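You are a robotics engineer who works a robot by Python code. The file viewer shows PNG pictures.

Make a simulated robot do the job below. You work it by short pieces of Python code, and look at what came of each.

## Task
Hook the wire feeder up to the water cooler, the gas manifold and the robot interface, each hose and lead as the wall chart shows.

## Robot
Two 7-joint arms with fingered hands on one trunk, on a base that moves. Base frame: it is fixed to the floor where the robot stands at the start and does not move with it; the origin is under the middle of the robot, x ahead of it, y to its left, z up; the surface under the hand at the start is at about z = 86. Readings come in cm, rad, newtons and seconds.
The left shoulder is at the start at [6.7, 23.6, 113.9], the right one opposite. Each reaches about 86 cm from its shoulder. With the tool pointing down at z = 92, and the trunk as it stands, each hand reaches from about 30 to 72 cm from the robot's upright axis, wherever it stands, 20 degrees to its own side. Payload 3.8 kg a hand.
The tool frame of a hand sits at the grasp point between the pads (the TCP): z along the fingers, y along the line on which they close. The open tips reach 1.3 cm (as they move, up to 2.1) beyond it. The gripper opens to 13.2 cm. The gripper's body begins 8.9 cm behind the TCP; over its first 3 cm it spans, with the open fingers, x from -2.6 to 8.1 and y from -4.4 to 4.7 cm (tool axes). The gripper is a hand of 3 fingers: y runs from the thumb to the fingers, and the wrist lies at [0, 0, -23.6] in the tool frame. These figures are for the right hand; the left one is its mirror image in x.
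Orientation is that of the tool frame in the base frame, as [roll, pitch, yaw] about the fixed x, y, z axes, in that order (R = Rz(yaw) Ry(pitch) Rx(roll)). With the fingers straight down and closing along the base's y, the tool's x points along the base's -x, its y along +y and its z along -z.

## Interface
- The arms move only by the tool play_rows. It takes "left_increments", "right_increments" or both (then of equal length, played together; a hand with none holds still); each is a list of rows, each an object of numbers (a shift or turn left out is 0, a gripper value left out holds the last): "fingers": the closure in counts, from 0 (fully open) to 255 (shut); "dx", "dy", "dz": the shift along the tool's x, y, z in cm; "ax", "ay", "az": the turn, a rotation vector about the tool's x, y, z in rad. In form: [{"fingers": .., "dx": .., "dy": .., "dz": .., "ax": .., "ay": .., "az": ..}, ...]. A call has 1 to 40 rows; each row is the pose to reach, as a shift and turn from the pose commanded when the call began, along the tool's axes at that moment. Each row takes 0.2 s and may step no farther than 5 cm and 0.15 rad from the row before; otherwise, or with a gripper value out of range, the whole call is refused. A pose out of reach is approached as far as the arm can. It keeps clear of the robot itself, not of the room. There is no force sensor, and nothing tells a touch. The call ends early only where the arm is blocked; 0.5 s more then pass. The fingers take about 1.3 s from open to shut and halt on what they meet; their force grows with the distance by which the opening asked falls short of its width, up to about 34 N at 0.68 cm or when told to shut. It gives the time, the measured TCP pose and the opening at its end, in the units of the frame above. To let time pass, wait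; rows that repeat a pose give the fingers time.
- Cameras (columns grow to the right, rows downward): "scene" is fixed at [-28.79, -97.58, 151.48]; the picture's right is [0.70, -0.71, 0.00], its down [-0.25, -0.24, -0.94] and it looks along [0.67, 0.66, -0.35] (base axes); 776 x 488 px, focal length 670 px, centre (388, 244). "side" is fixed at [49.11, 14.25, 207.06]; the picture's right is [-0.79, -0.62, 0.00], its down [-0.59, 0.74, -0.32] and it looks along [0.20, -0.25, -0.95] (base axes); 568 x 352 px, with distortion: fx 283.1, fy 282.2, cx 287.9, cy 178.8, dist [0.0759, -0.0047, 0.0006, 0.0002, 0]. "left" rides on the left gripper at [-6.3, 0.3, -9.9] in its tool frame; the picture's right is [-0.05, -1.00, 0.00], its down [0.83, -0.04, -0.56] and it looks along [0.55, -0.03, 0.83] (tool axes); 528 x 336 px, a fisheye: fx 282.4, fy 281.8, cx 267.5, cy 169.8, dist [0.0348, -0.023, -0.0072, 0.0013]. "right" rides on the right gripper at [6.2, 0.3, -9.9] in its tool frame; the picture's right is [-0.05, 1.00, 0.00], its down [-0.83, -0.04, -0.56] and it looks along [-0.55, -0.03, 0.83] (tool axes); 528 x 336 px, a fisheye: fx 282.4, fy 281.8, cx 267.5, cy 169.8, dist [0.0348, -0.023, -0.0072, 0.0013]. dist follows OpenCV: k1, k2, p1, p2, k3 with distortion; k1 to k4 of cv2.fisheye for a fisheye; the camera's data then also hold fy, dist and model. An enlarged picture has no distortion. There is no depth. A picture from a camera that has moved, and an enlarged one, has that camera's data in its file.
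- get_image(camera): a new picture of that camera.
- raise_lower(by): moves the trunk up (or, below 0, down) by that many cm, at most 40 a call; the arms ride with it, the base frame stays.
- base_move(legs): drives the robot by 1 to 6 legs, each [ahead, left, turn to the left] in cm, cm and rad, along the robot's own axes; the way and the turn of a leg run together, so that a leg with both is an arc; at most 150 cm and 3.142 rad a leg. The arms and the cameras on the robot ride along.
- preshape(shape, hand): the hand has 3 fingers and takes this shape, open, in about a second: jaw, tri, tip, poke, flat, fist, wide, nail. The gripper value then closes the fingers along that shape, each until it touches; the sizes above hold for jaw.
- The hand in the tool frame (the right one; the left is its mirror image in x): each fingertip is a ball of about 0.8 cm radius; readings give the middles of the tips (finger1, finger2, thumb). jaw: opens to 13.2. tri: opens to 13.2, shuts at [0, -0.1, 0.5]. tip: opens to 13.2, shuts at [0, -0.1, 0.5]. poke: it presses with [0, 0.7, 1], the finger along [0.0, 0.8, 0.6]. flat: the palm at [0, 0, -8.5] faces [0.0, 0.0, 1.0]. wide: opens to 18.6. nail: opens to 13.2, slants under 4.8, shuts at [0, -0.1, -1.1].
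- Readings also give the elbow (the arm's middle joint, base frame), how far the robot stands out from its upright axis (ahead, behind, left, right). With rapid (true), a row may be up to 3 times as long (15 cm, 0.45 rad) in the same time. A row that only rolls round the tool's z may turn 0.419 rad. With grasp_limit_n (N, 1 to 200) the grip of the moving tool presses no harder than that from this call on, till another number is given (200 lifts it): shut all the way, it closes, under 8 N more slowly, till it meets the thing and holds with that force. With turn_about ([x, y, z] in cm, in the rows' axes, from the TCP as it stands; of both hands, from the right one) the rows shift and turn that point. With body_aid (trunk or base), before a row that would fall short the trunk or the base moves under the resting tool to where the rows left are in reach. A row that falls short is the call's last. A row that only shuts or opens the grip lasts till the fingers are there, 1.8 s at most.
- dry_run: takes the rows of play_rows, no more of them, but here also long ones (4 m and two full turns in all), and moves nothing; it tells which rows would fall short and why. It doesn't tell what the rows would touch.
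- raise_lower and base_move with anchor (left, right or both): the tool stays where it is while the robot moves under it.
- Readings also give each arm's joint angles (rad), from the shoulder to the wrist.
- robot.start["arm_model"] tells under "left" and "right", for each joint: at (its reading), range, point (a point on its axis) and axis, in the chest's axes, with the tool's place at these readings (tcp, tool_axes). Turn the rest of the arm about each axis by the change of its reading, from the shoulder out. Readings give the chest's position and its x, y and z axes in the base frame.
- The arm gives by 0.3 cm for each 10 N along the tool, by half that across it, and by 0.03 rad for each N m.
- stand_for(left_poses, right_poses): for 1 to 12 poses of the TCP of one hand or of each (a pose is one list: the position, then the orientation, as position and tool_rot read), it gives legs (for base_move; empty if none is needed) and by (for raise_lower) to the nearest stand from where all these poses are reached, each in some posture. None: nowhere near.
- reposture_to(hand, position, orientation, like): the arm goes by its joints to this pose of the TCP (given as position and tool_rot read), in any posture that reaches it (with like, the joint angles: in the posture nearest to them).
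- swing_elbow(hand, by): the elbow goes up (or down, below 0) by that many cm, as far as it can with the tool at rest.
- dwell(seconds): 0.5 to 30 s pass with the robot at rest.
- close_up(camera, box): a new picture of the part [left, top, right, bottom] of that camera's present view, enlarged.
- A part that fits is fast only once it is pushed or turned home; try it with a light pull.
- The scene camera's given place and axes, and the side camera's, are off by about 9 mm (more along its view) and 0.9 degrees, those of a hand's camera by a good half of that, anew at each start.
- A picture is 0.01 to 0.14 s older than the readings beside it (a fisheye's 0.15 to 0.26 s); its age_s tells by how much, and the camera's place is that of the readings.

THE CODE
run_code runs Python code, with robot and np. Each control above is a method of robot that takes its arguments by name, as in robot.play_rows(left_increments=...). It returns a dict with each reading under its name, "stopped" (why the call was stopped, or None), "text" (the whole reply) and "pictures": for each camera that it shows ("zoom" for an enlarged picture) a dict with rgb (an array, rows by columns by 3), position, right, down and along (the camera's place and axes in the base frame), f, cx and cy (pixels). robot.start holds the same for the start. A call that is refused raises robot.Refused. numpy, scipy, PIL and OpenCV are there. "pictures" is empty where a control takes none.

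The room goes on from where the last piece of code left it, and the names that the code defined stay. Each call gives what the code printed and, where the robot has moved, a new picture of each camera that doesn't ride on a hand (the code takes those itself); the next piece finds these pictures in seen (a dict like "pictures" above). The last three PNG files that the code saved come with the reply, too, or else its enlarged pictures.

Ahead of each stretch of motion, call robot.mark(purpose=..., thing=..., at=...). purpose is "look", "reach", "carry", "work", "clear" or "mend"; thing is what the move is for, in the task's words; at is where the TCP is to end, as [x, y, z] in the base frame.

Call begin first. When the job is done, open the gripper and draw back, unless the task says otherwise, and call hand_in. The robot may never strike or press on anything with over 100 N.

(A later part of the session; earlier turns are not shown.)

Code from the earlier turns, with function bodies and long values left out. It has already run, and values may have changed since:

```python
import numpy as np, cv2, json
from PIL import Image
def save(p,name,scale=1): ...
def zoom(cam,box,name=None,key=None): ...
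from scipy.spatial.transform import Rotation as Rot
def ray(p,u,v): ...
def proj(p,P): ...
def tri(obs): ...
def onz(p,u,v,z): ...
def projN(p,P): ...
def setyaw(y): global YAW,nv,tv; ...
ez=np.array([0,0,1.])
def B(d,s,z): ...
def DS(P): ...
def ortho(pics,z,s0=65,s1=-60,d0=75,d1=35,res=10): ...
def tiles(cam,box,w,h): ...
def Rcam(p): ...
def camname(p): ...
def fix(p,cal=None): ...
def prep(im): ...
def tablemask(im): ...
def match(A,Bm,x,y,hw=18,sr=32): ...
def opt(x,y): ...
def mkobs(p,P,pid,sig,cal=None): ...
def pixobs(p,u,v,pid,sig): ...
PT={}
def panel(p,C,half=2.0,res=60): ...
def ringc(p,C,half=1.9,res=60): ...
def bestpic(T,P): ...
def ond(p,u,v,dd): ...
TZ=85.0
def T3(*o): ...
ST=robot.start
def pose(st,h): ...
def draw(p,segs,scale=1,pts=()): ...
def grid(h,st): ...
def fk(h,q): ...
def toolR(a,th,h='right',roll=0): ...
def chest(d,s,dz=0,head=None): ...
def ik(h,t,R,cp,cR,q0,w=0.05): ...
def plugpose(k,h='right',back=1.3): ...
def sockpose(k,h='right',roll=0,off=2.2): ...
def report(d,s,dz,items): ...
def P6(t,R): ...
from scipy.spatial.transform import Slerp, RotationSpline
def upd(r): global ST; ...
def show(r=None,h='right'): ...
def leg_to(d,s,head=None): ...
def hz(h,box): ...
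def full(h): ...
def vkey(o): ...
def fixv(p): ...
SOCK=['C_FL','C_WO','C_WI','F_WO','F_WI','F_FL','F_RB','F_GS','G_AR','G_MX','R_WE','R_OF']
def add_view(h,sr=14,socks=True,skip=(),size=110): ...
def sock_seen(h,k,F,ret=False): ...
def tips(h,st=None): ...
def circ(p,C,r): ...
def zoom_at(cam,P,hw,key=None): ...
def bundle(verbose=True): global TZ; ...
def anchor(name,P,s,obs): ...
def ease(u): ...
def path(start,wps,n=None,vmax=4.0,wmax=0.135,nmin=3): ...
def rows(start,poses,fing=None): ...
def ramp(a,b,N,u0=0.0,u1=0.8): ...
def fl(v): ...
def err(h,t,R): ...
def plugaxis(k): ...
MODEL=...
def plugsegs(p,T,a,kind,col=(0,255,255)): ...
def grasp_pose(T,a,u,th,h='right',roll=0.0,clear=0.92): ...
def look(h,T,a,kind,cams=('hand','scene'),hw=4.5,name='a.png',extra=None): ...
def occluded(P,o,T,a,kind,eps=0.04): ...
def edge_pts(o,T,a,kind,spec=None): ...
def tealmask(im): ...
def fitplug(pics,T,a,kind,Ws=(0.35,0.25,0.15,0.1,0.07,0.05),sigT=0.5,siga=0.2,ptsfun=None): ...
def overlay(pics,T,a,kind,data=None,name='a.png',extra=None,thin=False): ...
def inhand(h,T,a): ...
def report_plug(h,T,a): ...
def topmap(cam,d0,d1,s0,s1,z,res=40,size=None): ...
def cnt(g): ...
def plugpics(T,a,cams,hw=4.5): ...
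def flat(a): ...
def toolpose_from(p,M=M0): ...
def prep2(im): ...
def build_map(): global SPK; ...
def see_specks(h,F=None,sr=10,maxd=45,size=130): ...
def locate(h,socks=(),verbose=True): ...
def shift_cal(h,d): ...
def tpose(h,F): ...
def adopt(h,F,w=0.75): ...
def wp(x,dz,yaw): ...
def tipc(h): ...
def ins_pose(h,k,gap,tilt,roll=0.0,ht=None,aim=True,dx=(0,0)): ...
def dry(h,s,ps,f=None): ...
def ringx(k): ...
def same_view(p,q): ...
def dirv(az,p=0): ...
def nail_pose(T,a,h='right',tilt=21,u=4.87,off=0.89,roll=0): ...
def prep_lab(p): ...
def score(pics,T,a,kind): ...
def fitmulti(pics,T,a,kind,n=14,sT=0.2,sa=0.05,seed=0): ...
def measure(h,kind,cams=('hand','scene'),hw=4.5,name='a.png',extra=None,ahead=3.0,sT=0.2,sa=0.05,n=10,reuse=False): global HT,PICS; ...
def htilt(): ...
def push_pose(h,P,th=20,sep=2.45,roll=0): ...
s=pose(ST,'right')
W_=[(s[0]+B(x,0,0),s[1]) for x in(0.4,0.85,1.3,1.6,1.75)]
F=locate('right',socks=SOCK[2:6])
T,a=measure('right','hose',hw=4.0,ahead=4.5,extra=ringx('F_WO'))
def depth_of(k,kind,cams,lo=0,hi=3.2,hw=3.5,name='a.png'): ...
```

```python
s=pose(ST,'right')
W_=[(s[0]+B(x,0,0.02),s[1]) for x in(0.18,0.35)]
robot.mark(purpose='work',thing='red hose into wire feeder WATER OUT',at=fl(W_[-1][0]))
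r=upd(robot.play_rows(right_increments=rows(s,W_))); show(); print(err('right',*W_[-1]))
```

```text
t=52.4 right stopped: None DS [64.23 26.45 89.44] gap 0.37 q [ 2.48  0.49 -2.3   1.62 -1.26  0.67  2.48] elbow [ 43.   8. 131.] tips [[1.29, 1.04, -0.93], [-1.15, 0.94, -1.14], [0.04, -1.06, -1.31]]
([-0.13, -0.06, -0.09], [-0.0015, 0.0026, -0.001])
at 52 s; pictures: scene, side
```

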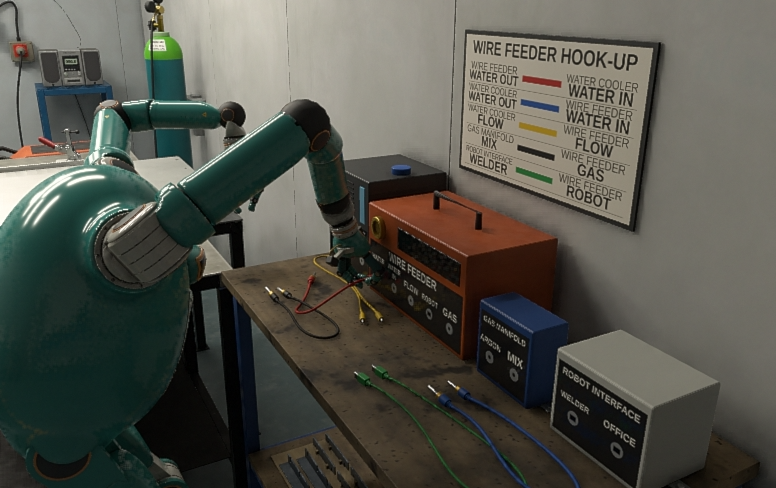

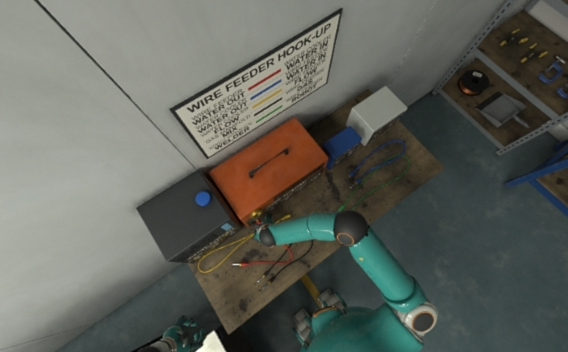

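```python
F=locate('right',socks=SOCK[2:6]); adopt('right',F); print('moved',DS(pose(ST,'right')[0]-s[0]).round(2))
FLx=locate('left',socks=SOCK[:6])
x=depth_of('F_WO','hose',('right','left'),2.3,3.1)
```

```text
located right specks 20 socks 1 inliers 19 med 0.76 corr [-0.078, 0.0875, -0.0337, -0.0008, 0.0025, 0.001]
picture - reading [-0.06  0.04  0.06] [ 0.0011 -0.0019  0.0018]
moved [ 0.17 -0.03 -0.03]
located left specks 45 socks 1 inliers 46 med 0.58 corr [0.0133, 0.0182, 0.0199, 0.0009, -0.0011, 0.0031]
right depth 2.80 score 79
left depth 2.82 score 59
depth 2.82 of 2.87
at 52 s; pictures: a.png
```

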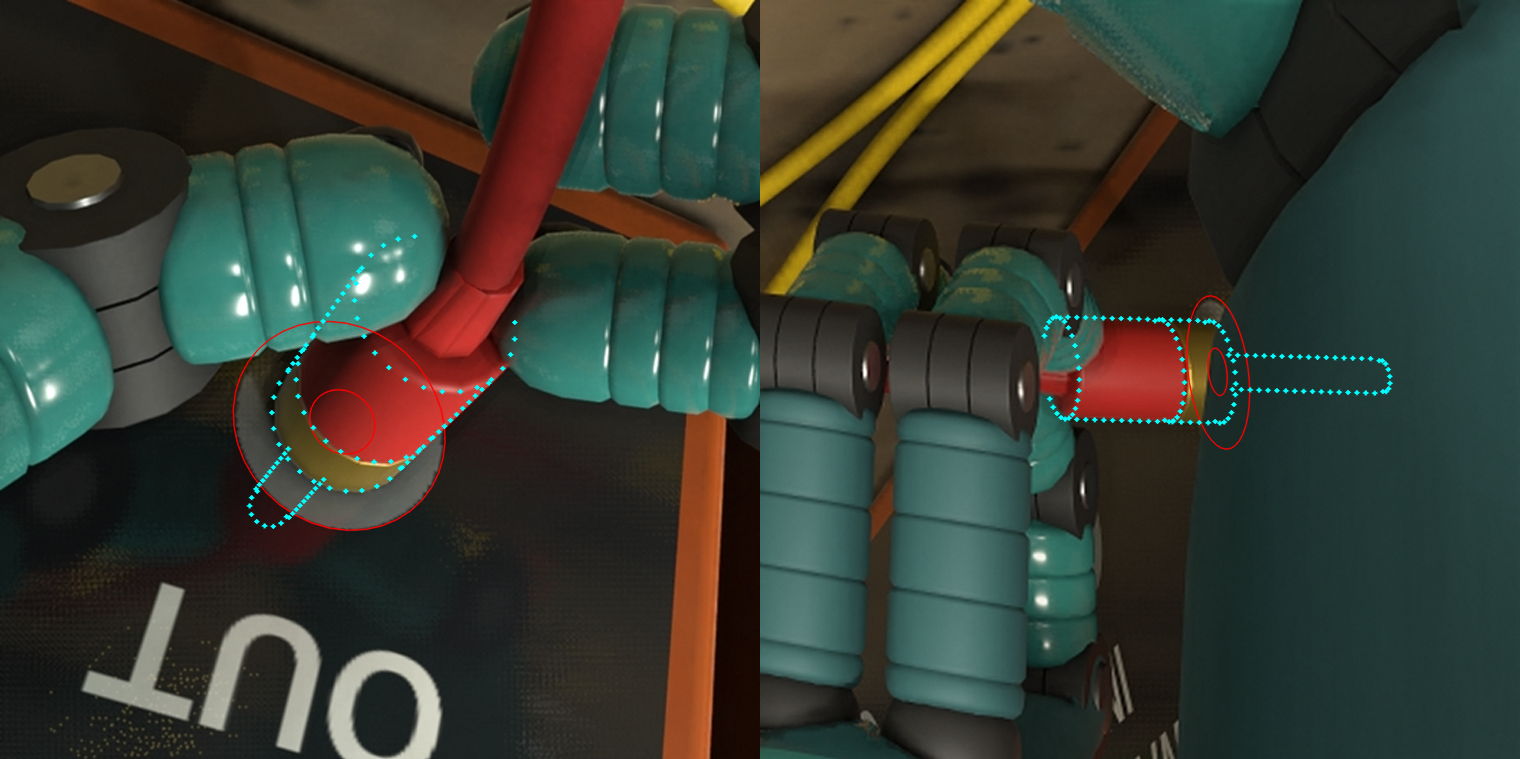

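```python
s=pose(ST,'right')
W_=[(s[0]+B(x,0,0.02),s[1]) for x in(0.15,0.25,0.25)]
r=upd(robot.play_rows(right_increments=rows(s,W_))); show(); print(err('right',*W_[-1]))
F=locate('right',socks=SOCK[2:6]); adopt('right',F); print('moved',DS(pose(ST,'right')[0]-s[0]).round(2))
FLx=locate('left',socks=SOCK[:6])
x=depth_of('F_WO','hose',('right','left'),2.5,3.1)
```

```text
t=53.1 right stopped: None DS [64.26 26.5  89.53] gap 0.36 q [ 2.47  0.49 -2.3   1.62 -1.26  0.67  2.47] elbow [ 43.   8. 131.] tips [[1.29, 1.04, -0.93], [-1.18, 1.08, -0.94], [-0.02, -0.85, -1.34]]
([-0.16, 0.01, 0.03], [-0.001, 0.0017, -0.0])
located right specks 21 socks 1 inliers 20 med 0.76 corr [-0.0191, 0.1687, 0.0539, -0.0003, 0.0013, 0.0021]
picture - reading [ 0.02 -0.04 -0.03] [ 0.0003 -0.0029  0.0019]
moved [ 0.1  -0.02  0.02]
located left specks 48 socks 1 inliers 48 med 0.55 corr [-0.0689, -0.0297, -0.0872, 0.0019, -0.0023, 0.0021]
right depth 2.88 score 77
left depth 2.90 score 55
depth 2.88 of 2.87
at 53 s; pictures: scene, side, a.png
```

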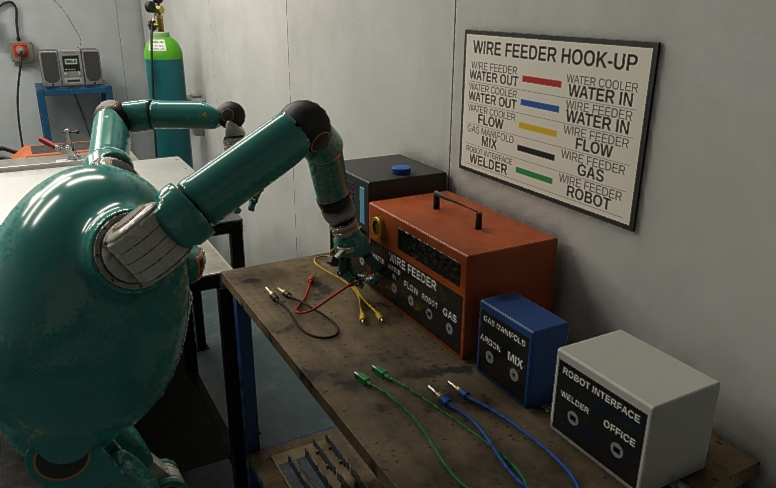

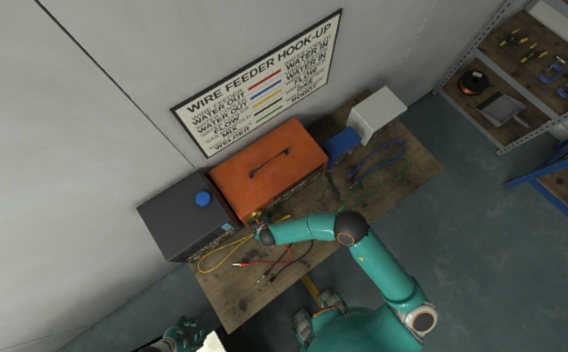

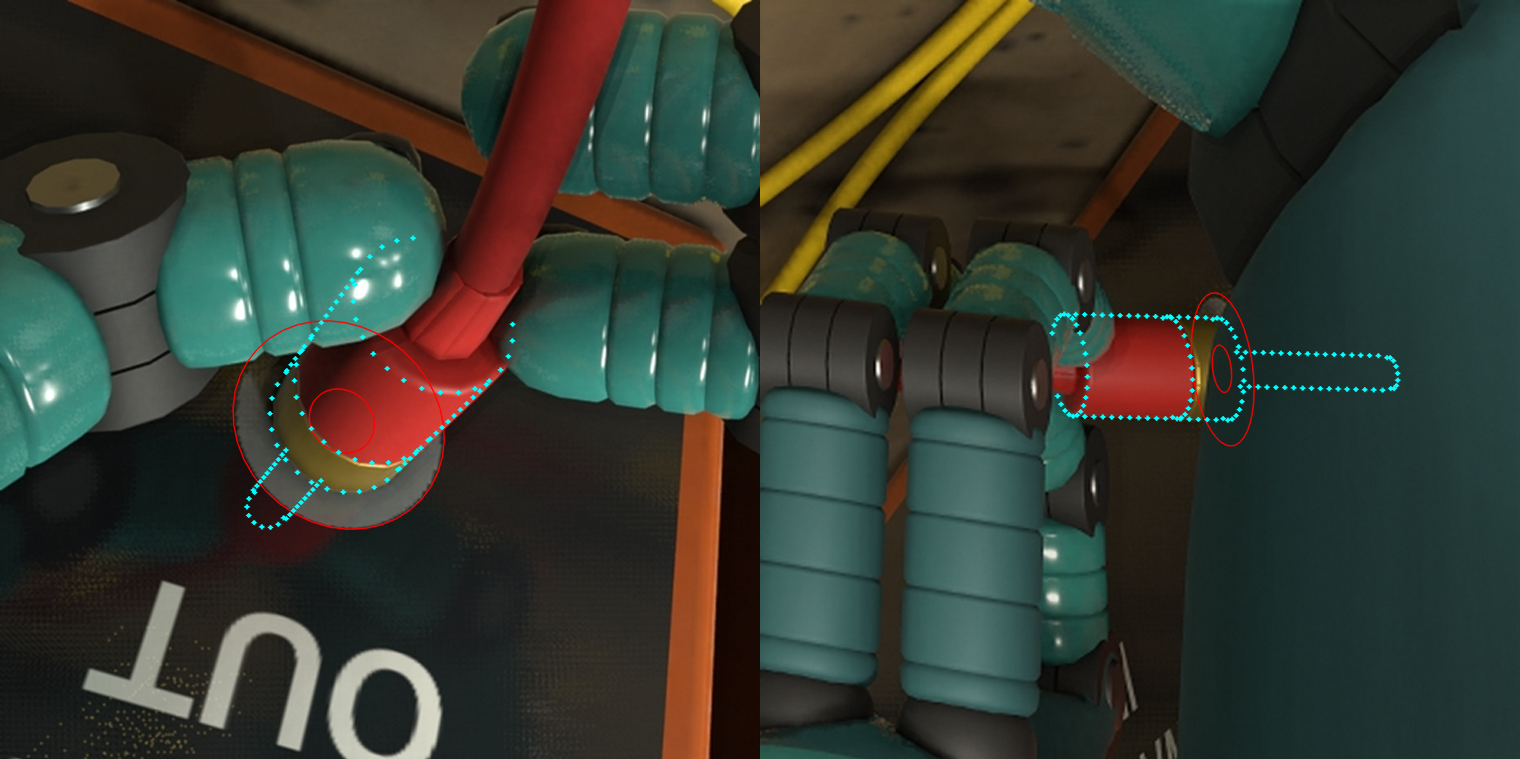

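```python
cp,cR=np.array(ST['chest position']),np.array(ST['chest axes']).T
HTN=(np.array([-4.35,-0.28,1.55]),np.array([-np.cos(np.radians(21.2)),-0.02,np.sin(np.radians(21.2))]))
for k in('C_WI','C_WO','F_WI'):
    for ro in(0,-10,-20,10):
        q,e,m,el=ik('right',*ins_pose('right',k,0.8,np.radians(21),np.radians(ro),ht=HTN),cp,cR,np.array(ST['right_joint angles'])); print(k,ro,q.round(2),'err %.2f margin %.2f'%(e,m),el.round(0))
save(np.vstack([topmap('scene',68,42,54,12,TZ+0.8,res=26),topmap('side',68,42,54,12,TZ+0.8,res=26)]),'a.png')
```

```text
C_WI 0 [ 2.54  0.18 -2.29  1.36 -0.96  0.72  2.89] err 0.00 margin 0.11 [ 40.  18. 130.]
C_WI -10 [ 2.42  0.15 -2.1   1.2  -1.18  1.06  2.9 ] err 0.00 margin 0.10 [ 42.  18. 126.]
C_WI -20 [ 2.27  0.07 -1.9   1.02 -1.41  1.38  2.84] err 0.00 margin 0.16 [ 43.  20. 122.]
C_WI 10 [ 2.62  0.19 -2.43  1.48 -0.72  0.41  2.78] err 0.00 margin 0.13 [ 39.  18. 132.]
C_WO 0 [ 2.4   0.02 -2.1   1.   -1.05  0.96  2.86] err 0.00 margin 0.14 [ 41.  22. 124.]
C_WO -10 [ 2.18 -0.08 -1.7   0.73 -1.52  1.38  2.79] err 0.00 margin 0.21 [ 41.  23. 118.]
C_WO -20 [ 2.13 -0.37 -1.6   0.19 -1.7   1.54  2.49] err 0.40 margin 0.03 [ 35.  30. 113.]
C_WO 10 [ 2.53  0.06 -2.3   1.19 -0.77  0.61  2.83] err 0.00 margin 0.18 [ 39.  21. 128.]
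F_WI 0 [ 2.64  0.58 -2.53  1.87 -1.29  0.45  2.99] err 0.00 margin 0.01 [ 40.   6. 136.]
F_WI -10 [ 2.61  0.51 -2.45  1.8  -1.3   0.67  2.99] err 0.00 margin 0.01 [ 40.   8. 135.]
F_WI -20 [ 2.53  0.47 -2.33  1.73 -1.36  0.94  2.99] err 0.00 margin 0.01 [ 42.   9. 133.]
F_WI 10 [ 2.62  0.68 -2.56  1.91 -1.32  0.29  2.99] err 0.07 margin 0.01 [ 40.   2. 136.]
at 53 s; pictures: a.png
```

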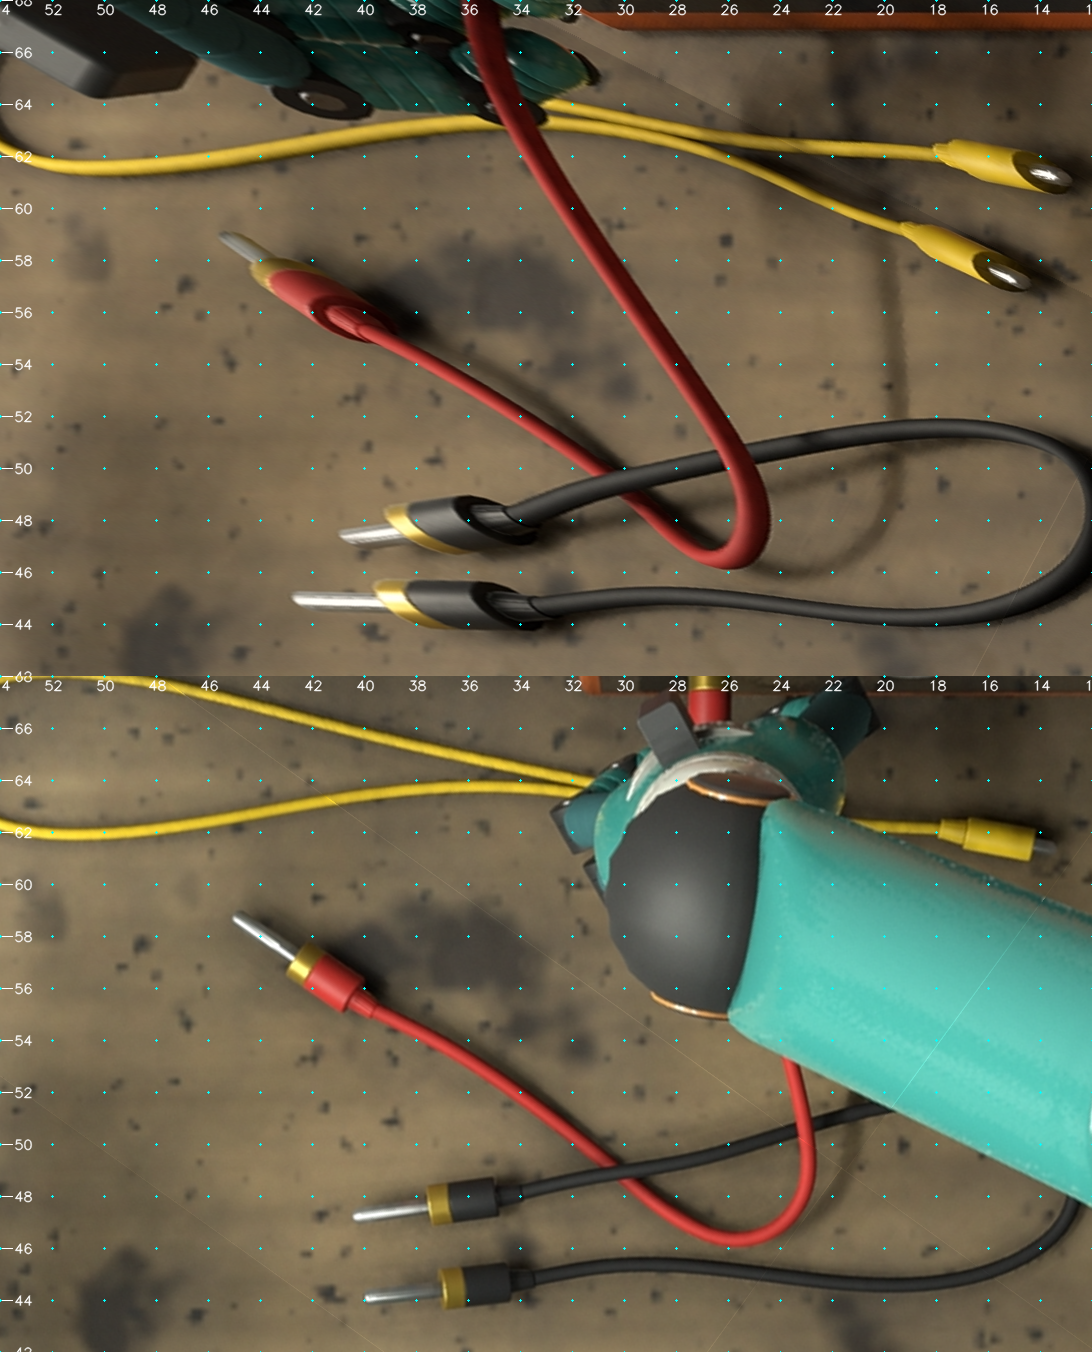

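```python
T_,a_=B(58.8,45.0,86.78),dirv(55)
pics=plugpics(T_,a_,('side','scene')); Tr1,ar1=fitmulti(pics,T_,a_,'hose',6); report_plug('right',Tr1,ar1); overlay(pics,Tr1,ar1,'hose',name='a.png')
s=pose(ST,'right')
W_=[(s[0]-nv*x,s[1]) for x in(0.55,1.0,1.0,1.3,1.6)]
robot.mark(purpose='work',thing='light pull on the red hose at wire feeder WATER OUT',at=fl(s[0]-nv*0.7))
r=upd(robot.play_rows(right_increments=rows(s,W_,[None,None,255,255,255]),grasp_limit_n=5)); show(); print(DS(pose(ST,'right')[0]-s[0]).round(2))
FLx=locate('left',socks=SOCK[:6]); F=locate('right',socks=SOCK[2:6]); adopt('right',F)
x=depth_of('F_WO','hose',('right','left'),2.0,3.1,name='b.png')
```

```text
scores [280, 279, 279, 279, 279, 279] spread [0.0, 0.04, 0.04, 0.04, 0.04, 0.04]
tip [58.78 44.93 86.81] az 55.7 pitch 0.9 | in hand [-3.64 19.1   0.55] tilt 11.2 yaw 27.6
   finger u 12.91 lateral -12.08 above -0.74   finger u 10.74 lateral -13.05 above -0.36   finger u 12.71 lateral -14.06 above -0.30
t=54.6 right stopped: None DS [63.61 26.49 89.46] gap 0.19 q [ 2.5   0.49 -2.31  1.66 -1.29  0.65  2.51] elbow [ 42.   8. 132.] tips [[1.2, 0.72, -1.04], [-1.23, 0.8, -1.12], [0.03, -0.99, -1.17]]
[-0.67  0.03 -0.05]
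located left specks 44 socks 1 inliers 45 med 0.53 corr [-0.1187, 0.05, -0.042, 0.0003, -0.0012, 0.0016]
located right specks 19 socks 1 inliers 19 med 0.82 corr [-0.1569, 0.1279, 0.0554, 0.0001, 0.0001, 0.0005]
picture - reading [0.12 0.01 0.05] [ 0.0001 -0.0004  0.0002]
right depth 3.00 score 87
left depth 2.90 score 76
depth 2.90 of 2.87
at 55 s; pictures: scene, side, a.png, b.png
```

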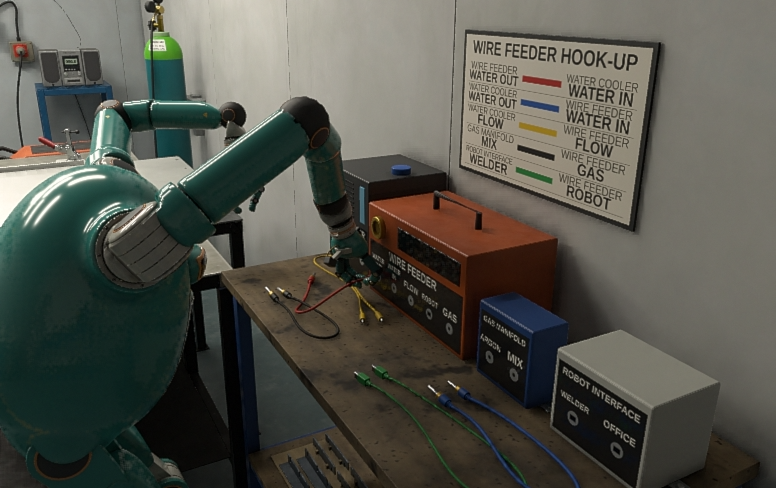

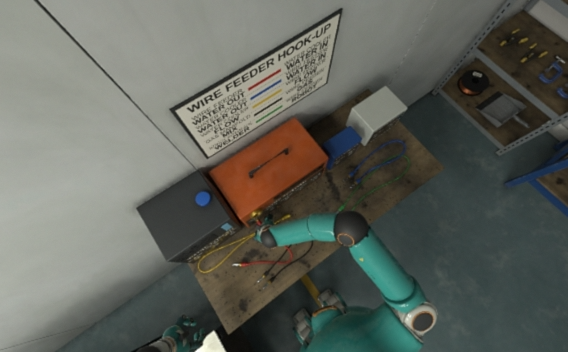

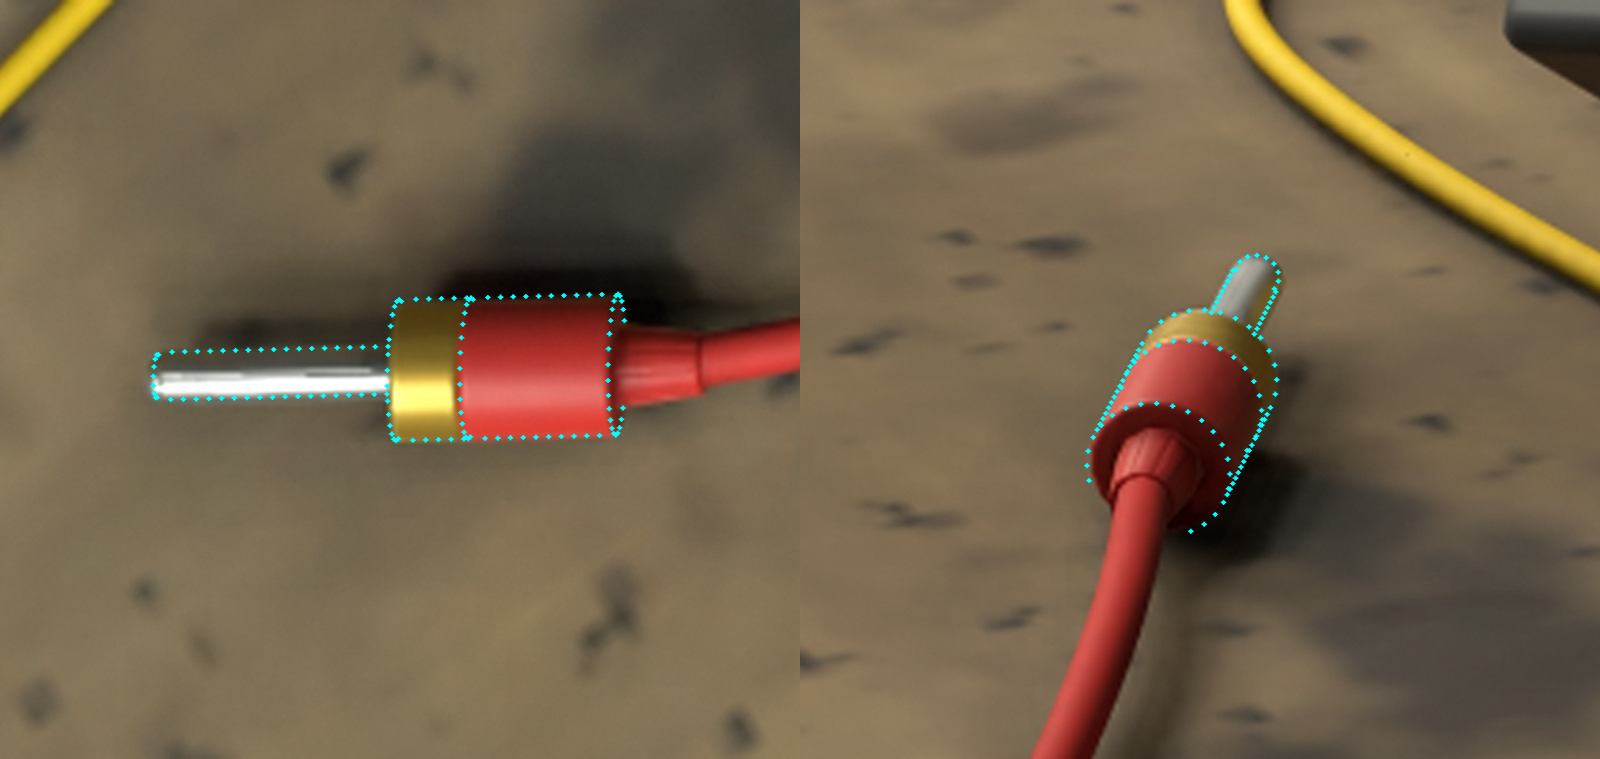

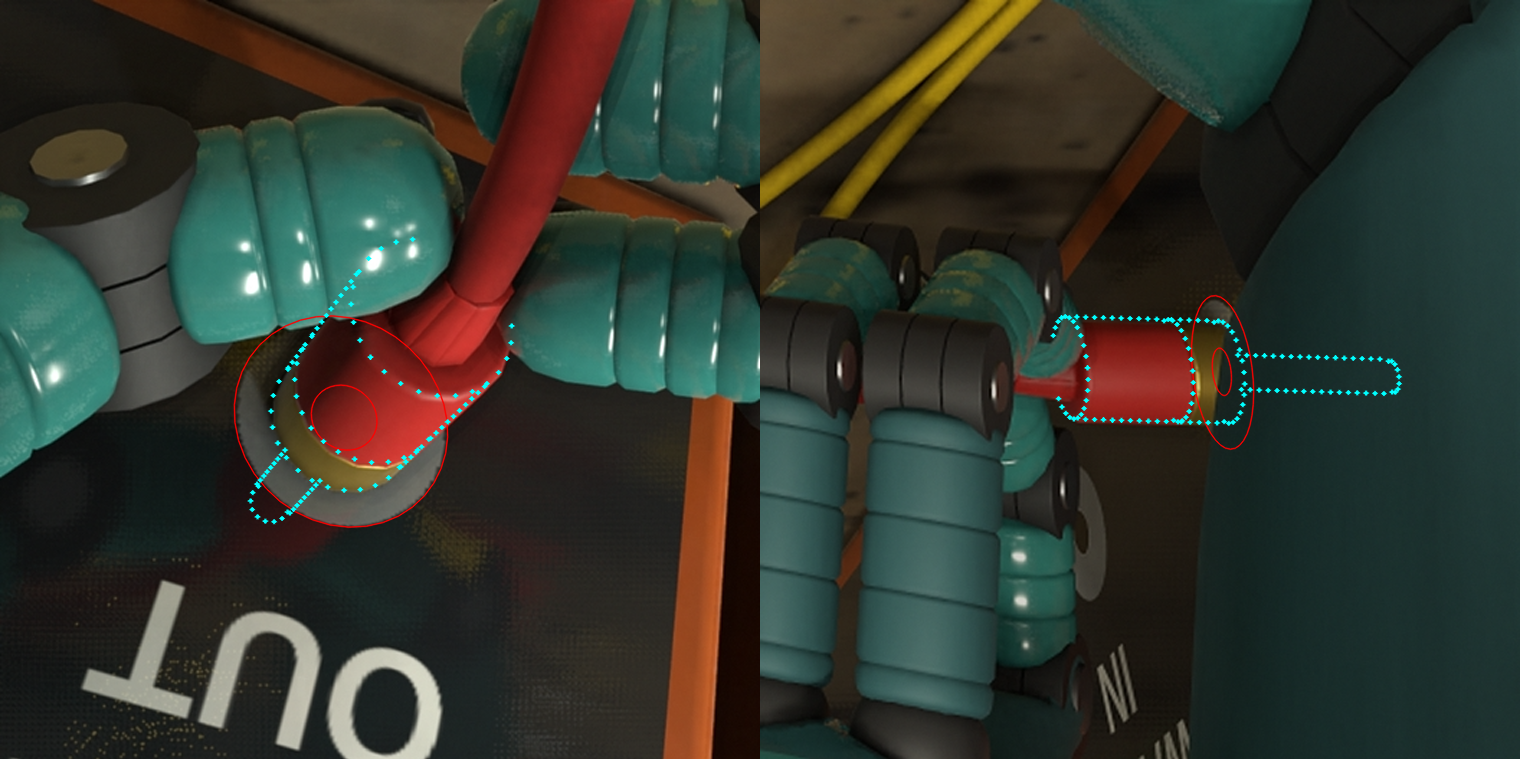

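```python
def slerp(R0,R1,u): return Slerp([0,1],Rot.from_matrix([R0,R1]))(u).as_matrix()
def go(h,s,ps,f=None,mark=None,check=(),**kw):
    d=robot.dry_run(**{h+'_increments':rows(s,(list(ps)+list(check))[-40:] if len(ps)+len(check)<=40 else ps)})
    if 'every row is in reach' not in d['text']: print('NOT MOVED',d['text']); return None
    if mark: robot.mark(purpose=mark[0],thing=mark[1],at=fl(mark[2] if len(mark)>2 else ps[-1][0]))
    r=upd(robot.play_rows(**{h+'_increments':rows(s,ps,f)},**kw)); show(r,h); print(err(h,*ps[-1])); return r
s=pose(ST,'right'); tg,Rg=nail_pose(Tr1,ar1,u=4.85,off=0.87); pre=(tg+ez*2.0-ar1*0.3,Rg)
w0=(s[0]-nv*0.1+tv*0.15,s[1]); w1=(s[0]+ez*2.2-nv*1.2+tv*0.9,s[1]); w2=((w1[0]+pre[0])/2+ez*1.2,slerp(s[1],Rg,0.55))
p0=[w0,w0]; p1=path(w0,[w1,w2,pre],vmax=3); ps_=p0+p1+[pre]
robot.mark(purpose='clear',thing='red hose',at=fl(w1[0]))
go('right',s,ps_,cnt(2.35),mark=('reach','red hose',tg),check=[(tg,Rg)],grasp_limit_n=20)
```

```text
t=57.3 right stopped: None DS [55.87 40.93 88.59] gap 2.26 q [ 2.39  0.4  -2.06  1.64 -1.29  0.54  2.2 ] elbow [ 44.  11. 128.] tips [[1.15, 1.99, -1.14], [-1.24, 2.0, -1.14], [-0.06, -2.07, -1.26]]
([-0.18, -0.13, 0.05], [-0.0001, 0.0007, 0.0022])
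at 57 s; pictures: scene, side
```

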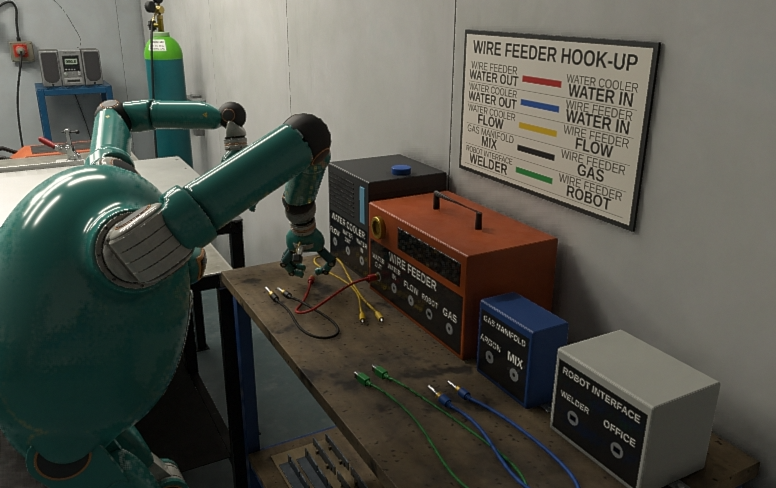

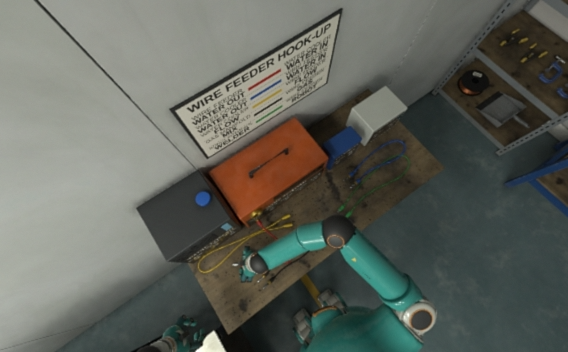

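```python
F=locate('right',socks=SOCK[0:4]); adopt('right',F); HT=inhand('right',Tr1,ar1)
T,a=measure('right','hose',hw=4.8,ahead=3.5,extra=tipc('right'),n=6)
```

```text
located right specks 34 socks 2 inliers 36 med 0.75 corr [0.042, 0.1108, -0.1144, 0.0013, 0.0012, -0.002]
picture - reading [ 0.02  0.14 -0.09] [-0.0016 -0.0009  0.0007]
scores [268, 268, 265, 264, 263, 263] spread [0.0, 0.0, 0.06, 0.12, 0.12, 0.12]
tip [58.74 45.13 86.71] az 57.4 pitch 0.2 | in hand [-3.96 -0.06  3.55] tilt 21.6 yaw 1.6
   finger u 6.42 lateral 2.23 above 2.32   finger u 4.20 lateral 2.18 above 3.14   finger u 5.46 lateral -1.85 above 2.80
at 57 s; pictures: a.png
```

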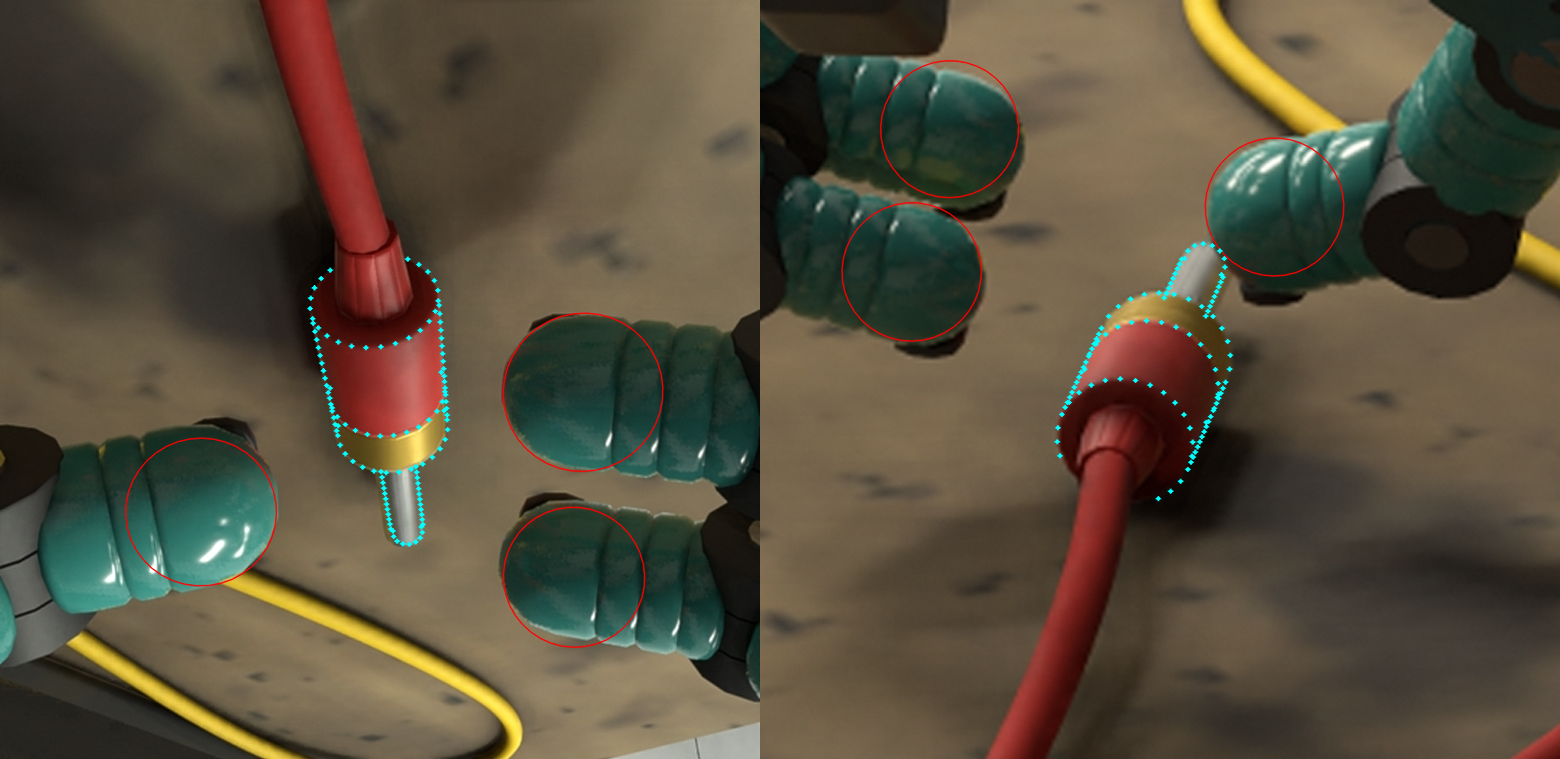

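```python
import inspect
print(DS(T),a)
```

```text
[58.74033489 45.12901945 86.70603429] [0.75165669 0.659541   0.00422915]
at 57 s; pictures: none, as the robot has not moved
```

```python
im=topmap('side',75,35,62,-56,86.5,0.075) if False else None
print(MODEL)
p=robot.get_image(camera='scene')['pictures']['scene']; Image.fromarray(p['rgb']).save('s.png')
p=robot.get_image(camera='side')['pictures']['side']; Image.fromarray(p['rgb']).resize((1136,704)).save('t.png')
p=robot.get_image(camera='right')['pictures']['right']; Image.fromarray(p['rgb']).resize((1056,672)).save('r.png')
```

```text
{'hose': [(0.0, 0.27, 2.87, 0.27), (2.87, 0.8, 3.72, 0.8), (3.72, 0.8, 5.46, 0.8), (5.46, 0.47, 6.35, 0.37)], 'yel': [(0.0, 0.26, 0.95, 0.26), (0.95, 0.64, 3.65, 0.64), (3.65, 0.4, 4.55, 0.33)]}
at 57 s; pictures: s.png, t.png, r.png
```

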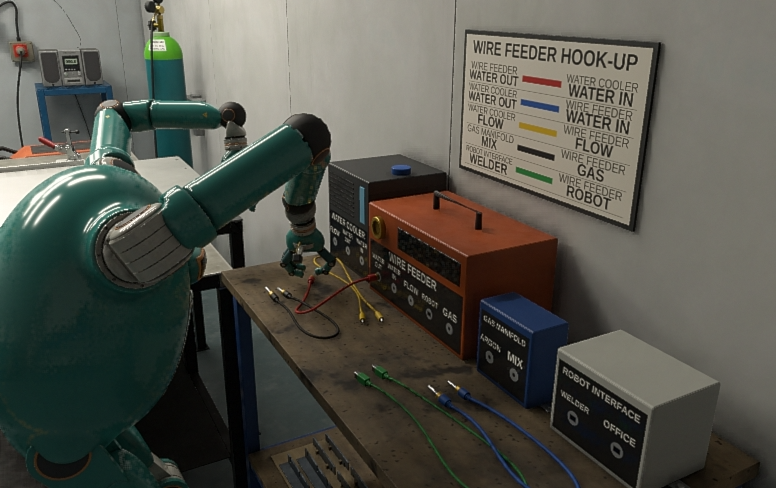

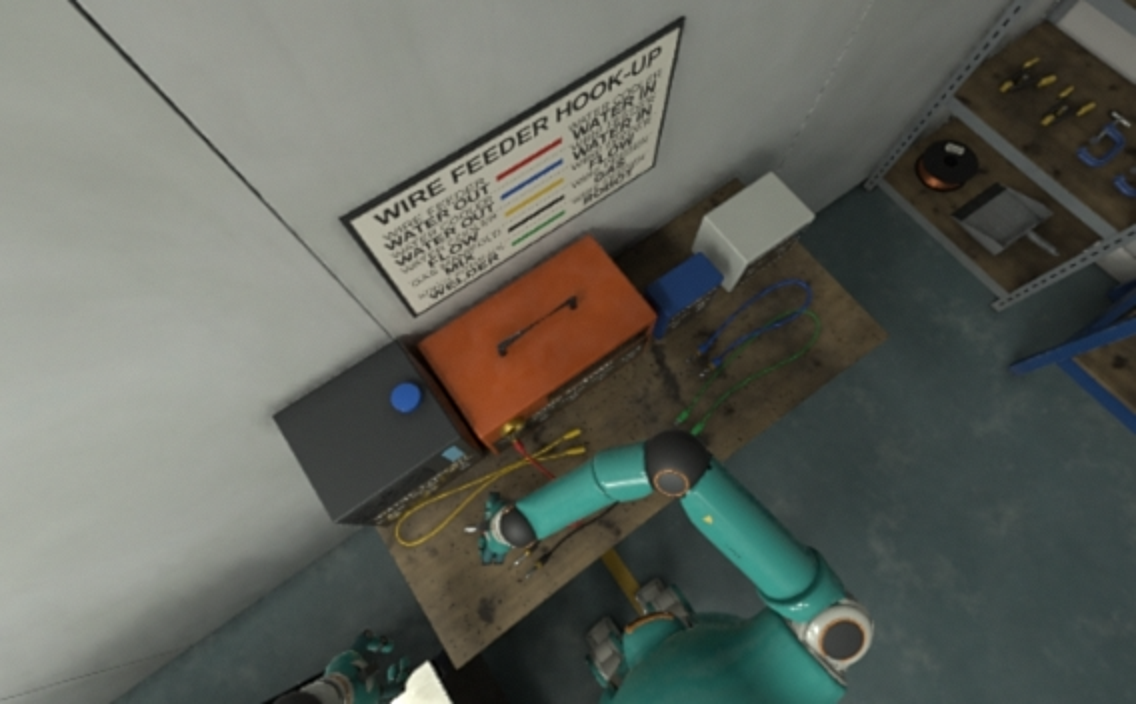

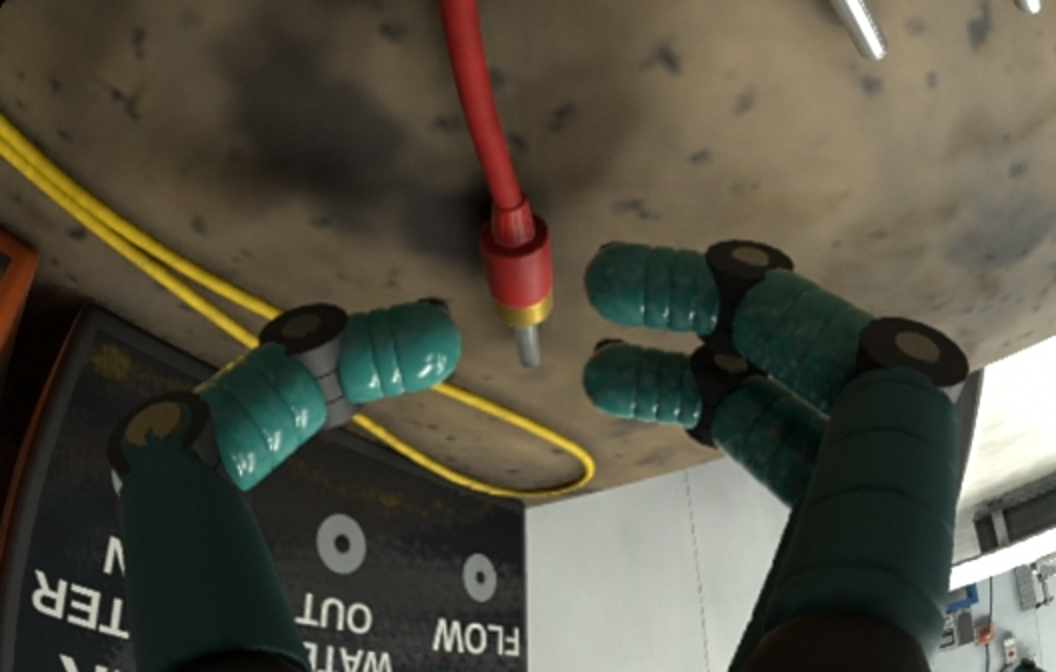

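```python
h='right'; s=pose(ST,h)
tg,Rg=nail_pose(T,a,u=4.85,off=0.87)
print(DS(s[0]),DS(tg))
ps=path(s,[(tg,Rg)],n=4)+[(tg,Rg),(tg,Rg)]
f=[None]*5+[255]
r=go(h,s,ps,f,mark=('reach','red hose, second plug'),grasp_limit_n=5)
Tg,ag=T.copy(),a.copy()
HT=inhand(h,T,a); print(HT)
```

```text
[55.87953875 41.02921088 88.52317347] [56.28028728 41.42690146 86.50229131]
t=59.7 right stopped: None DS [56.27 41.42 86.58] gap 0.97 q [ 2.34  0.37 -2.06  1.6  -1.29  0.54  2.15] elbow [ 44.  11. 127.] tips [[1.12, 1.21, -1.14], [-1.21, 1.06, -1.12], [-0.06, -1.5, -1.19]]
([-0.01, -0.01, 0.08], [0.0014, -0.0002, -0.0054])
(array([-4.19390435, -0.05785711,  1.50099647]), array([-0.9331164 ,  0.00540999,  0.35953375]))
at 60 s; pictures: scene, side
```

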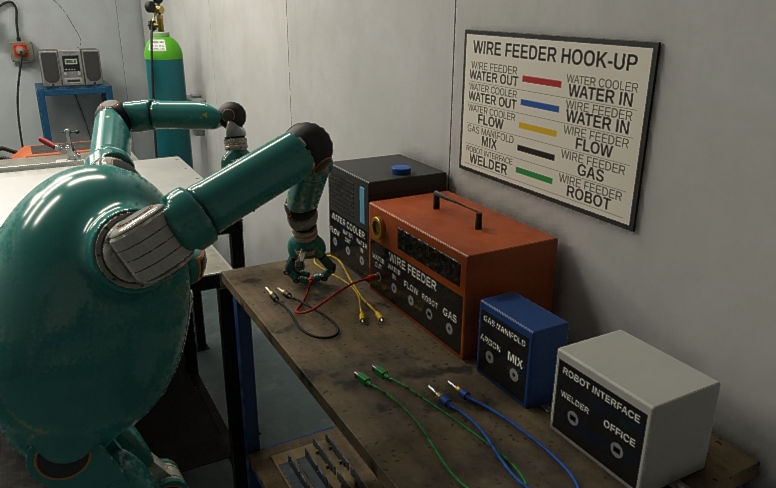

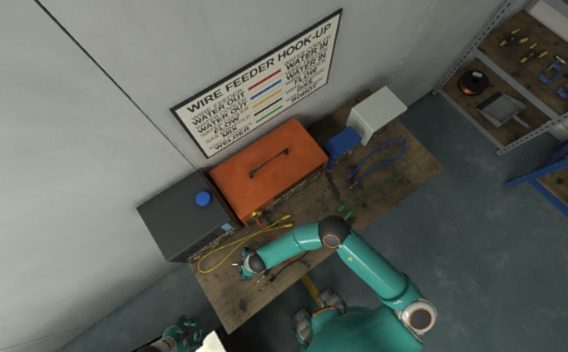

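```python
F=locate(h,socks=SOCK[0:3]); adopt(h,F)
T,a=measure(h,'hose')
print(HT, np.degrees(htilt()))
```

```text
located right specks 21 socks 2 inliers 22 med 0.89 corr [-0.0631, -0.01, -0.0494, 0.002, -0.0002, 0.0012]
picture - reading [-0.06  0.03 -0.04] [ 0.0001 -0.0012  0.0021]
scores [180, 180, 180, 180, 180, 180] spread [0.0, 0.01, 0.0, 0.01, 0.01, 0.0]
tip [58.88 45.03 86.74] az 55.9 pitch 0.5 | in hand [-4.22 -0.28  1.44] tilt 20.8 yaw -1.2
   finger u 5.93 lateral 1.36 above 0.47   finger u 3.75 lateral 1.26 above 1.23   finger u 4.79 lateral -1.32 above 0.93
(array([-4.2158881 , -0.27865103,  1.43753282]), array([-0.93453968, -0.02136219,  0.35521717])) 20.811724448718774
at 60 s; pictures: a.png
```

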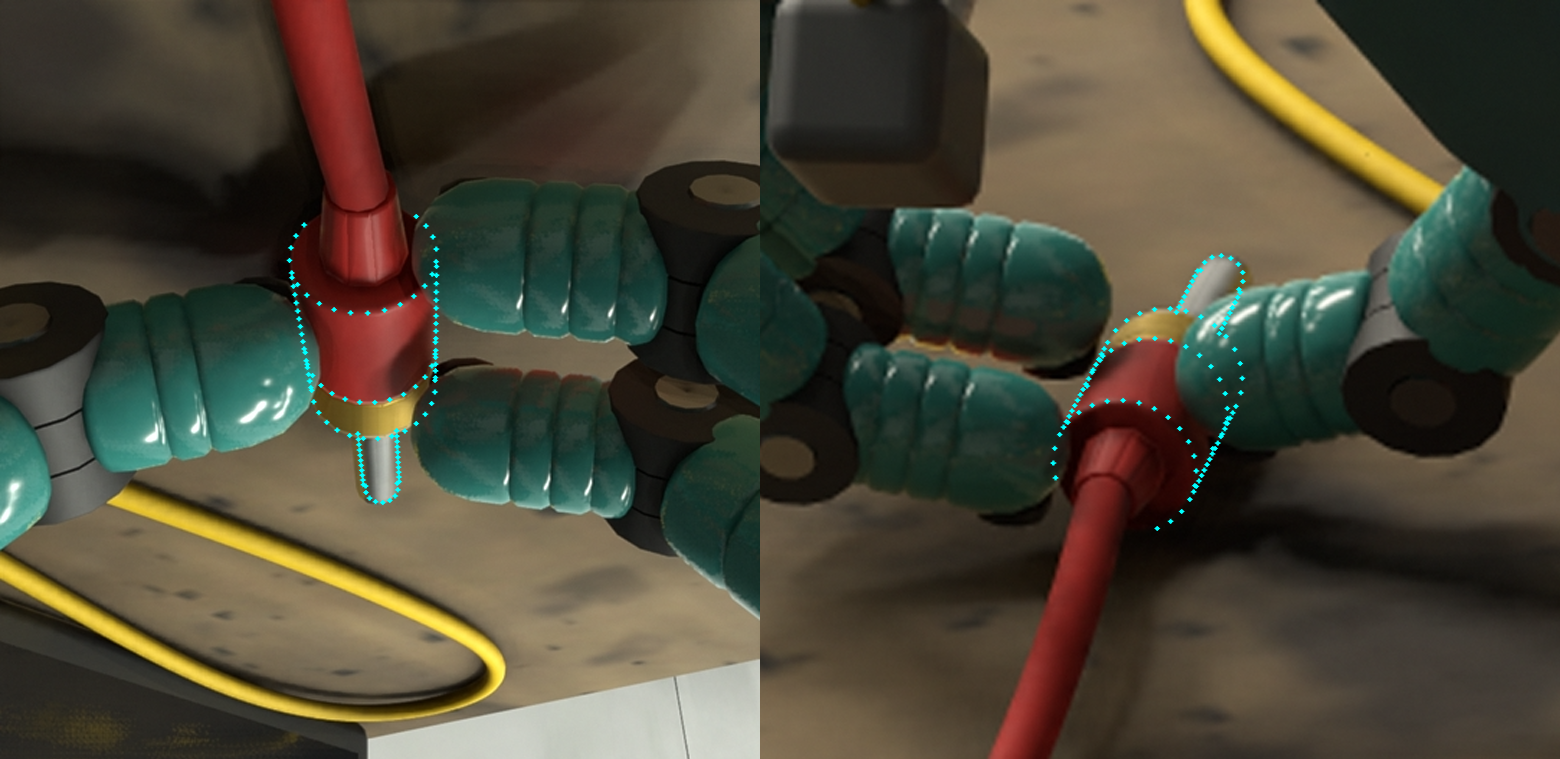

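```python
im=topmap('scene',70,36,60,5,86.3,res=28); save(im,'a.png')
p=zoom_at('scene',B(52,30,87),20); save(p,'b.png',1.5)
```

```text
at 60 s; pictures: a.png, b.png
```

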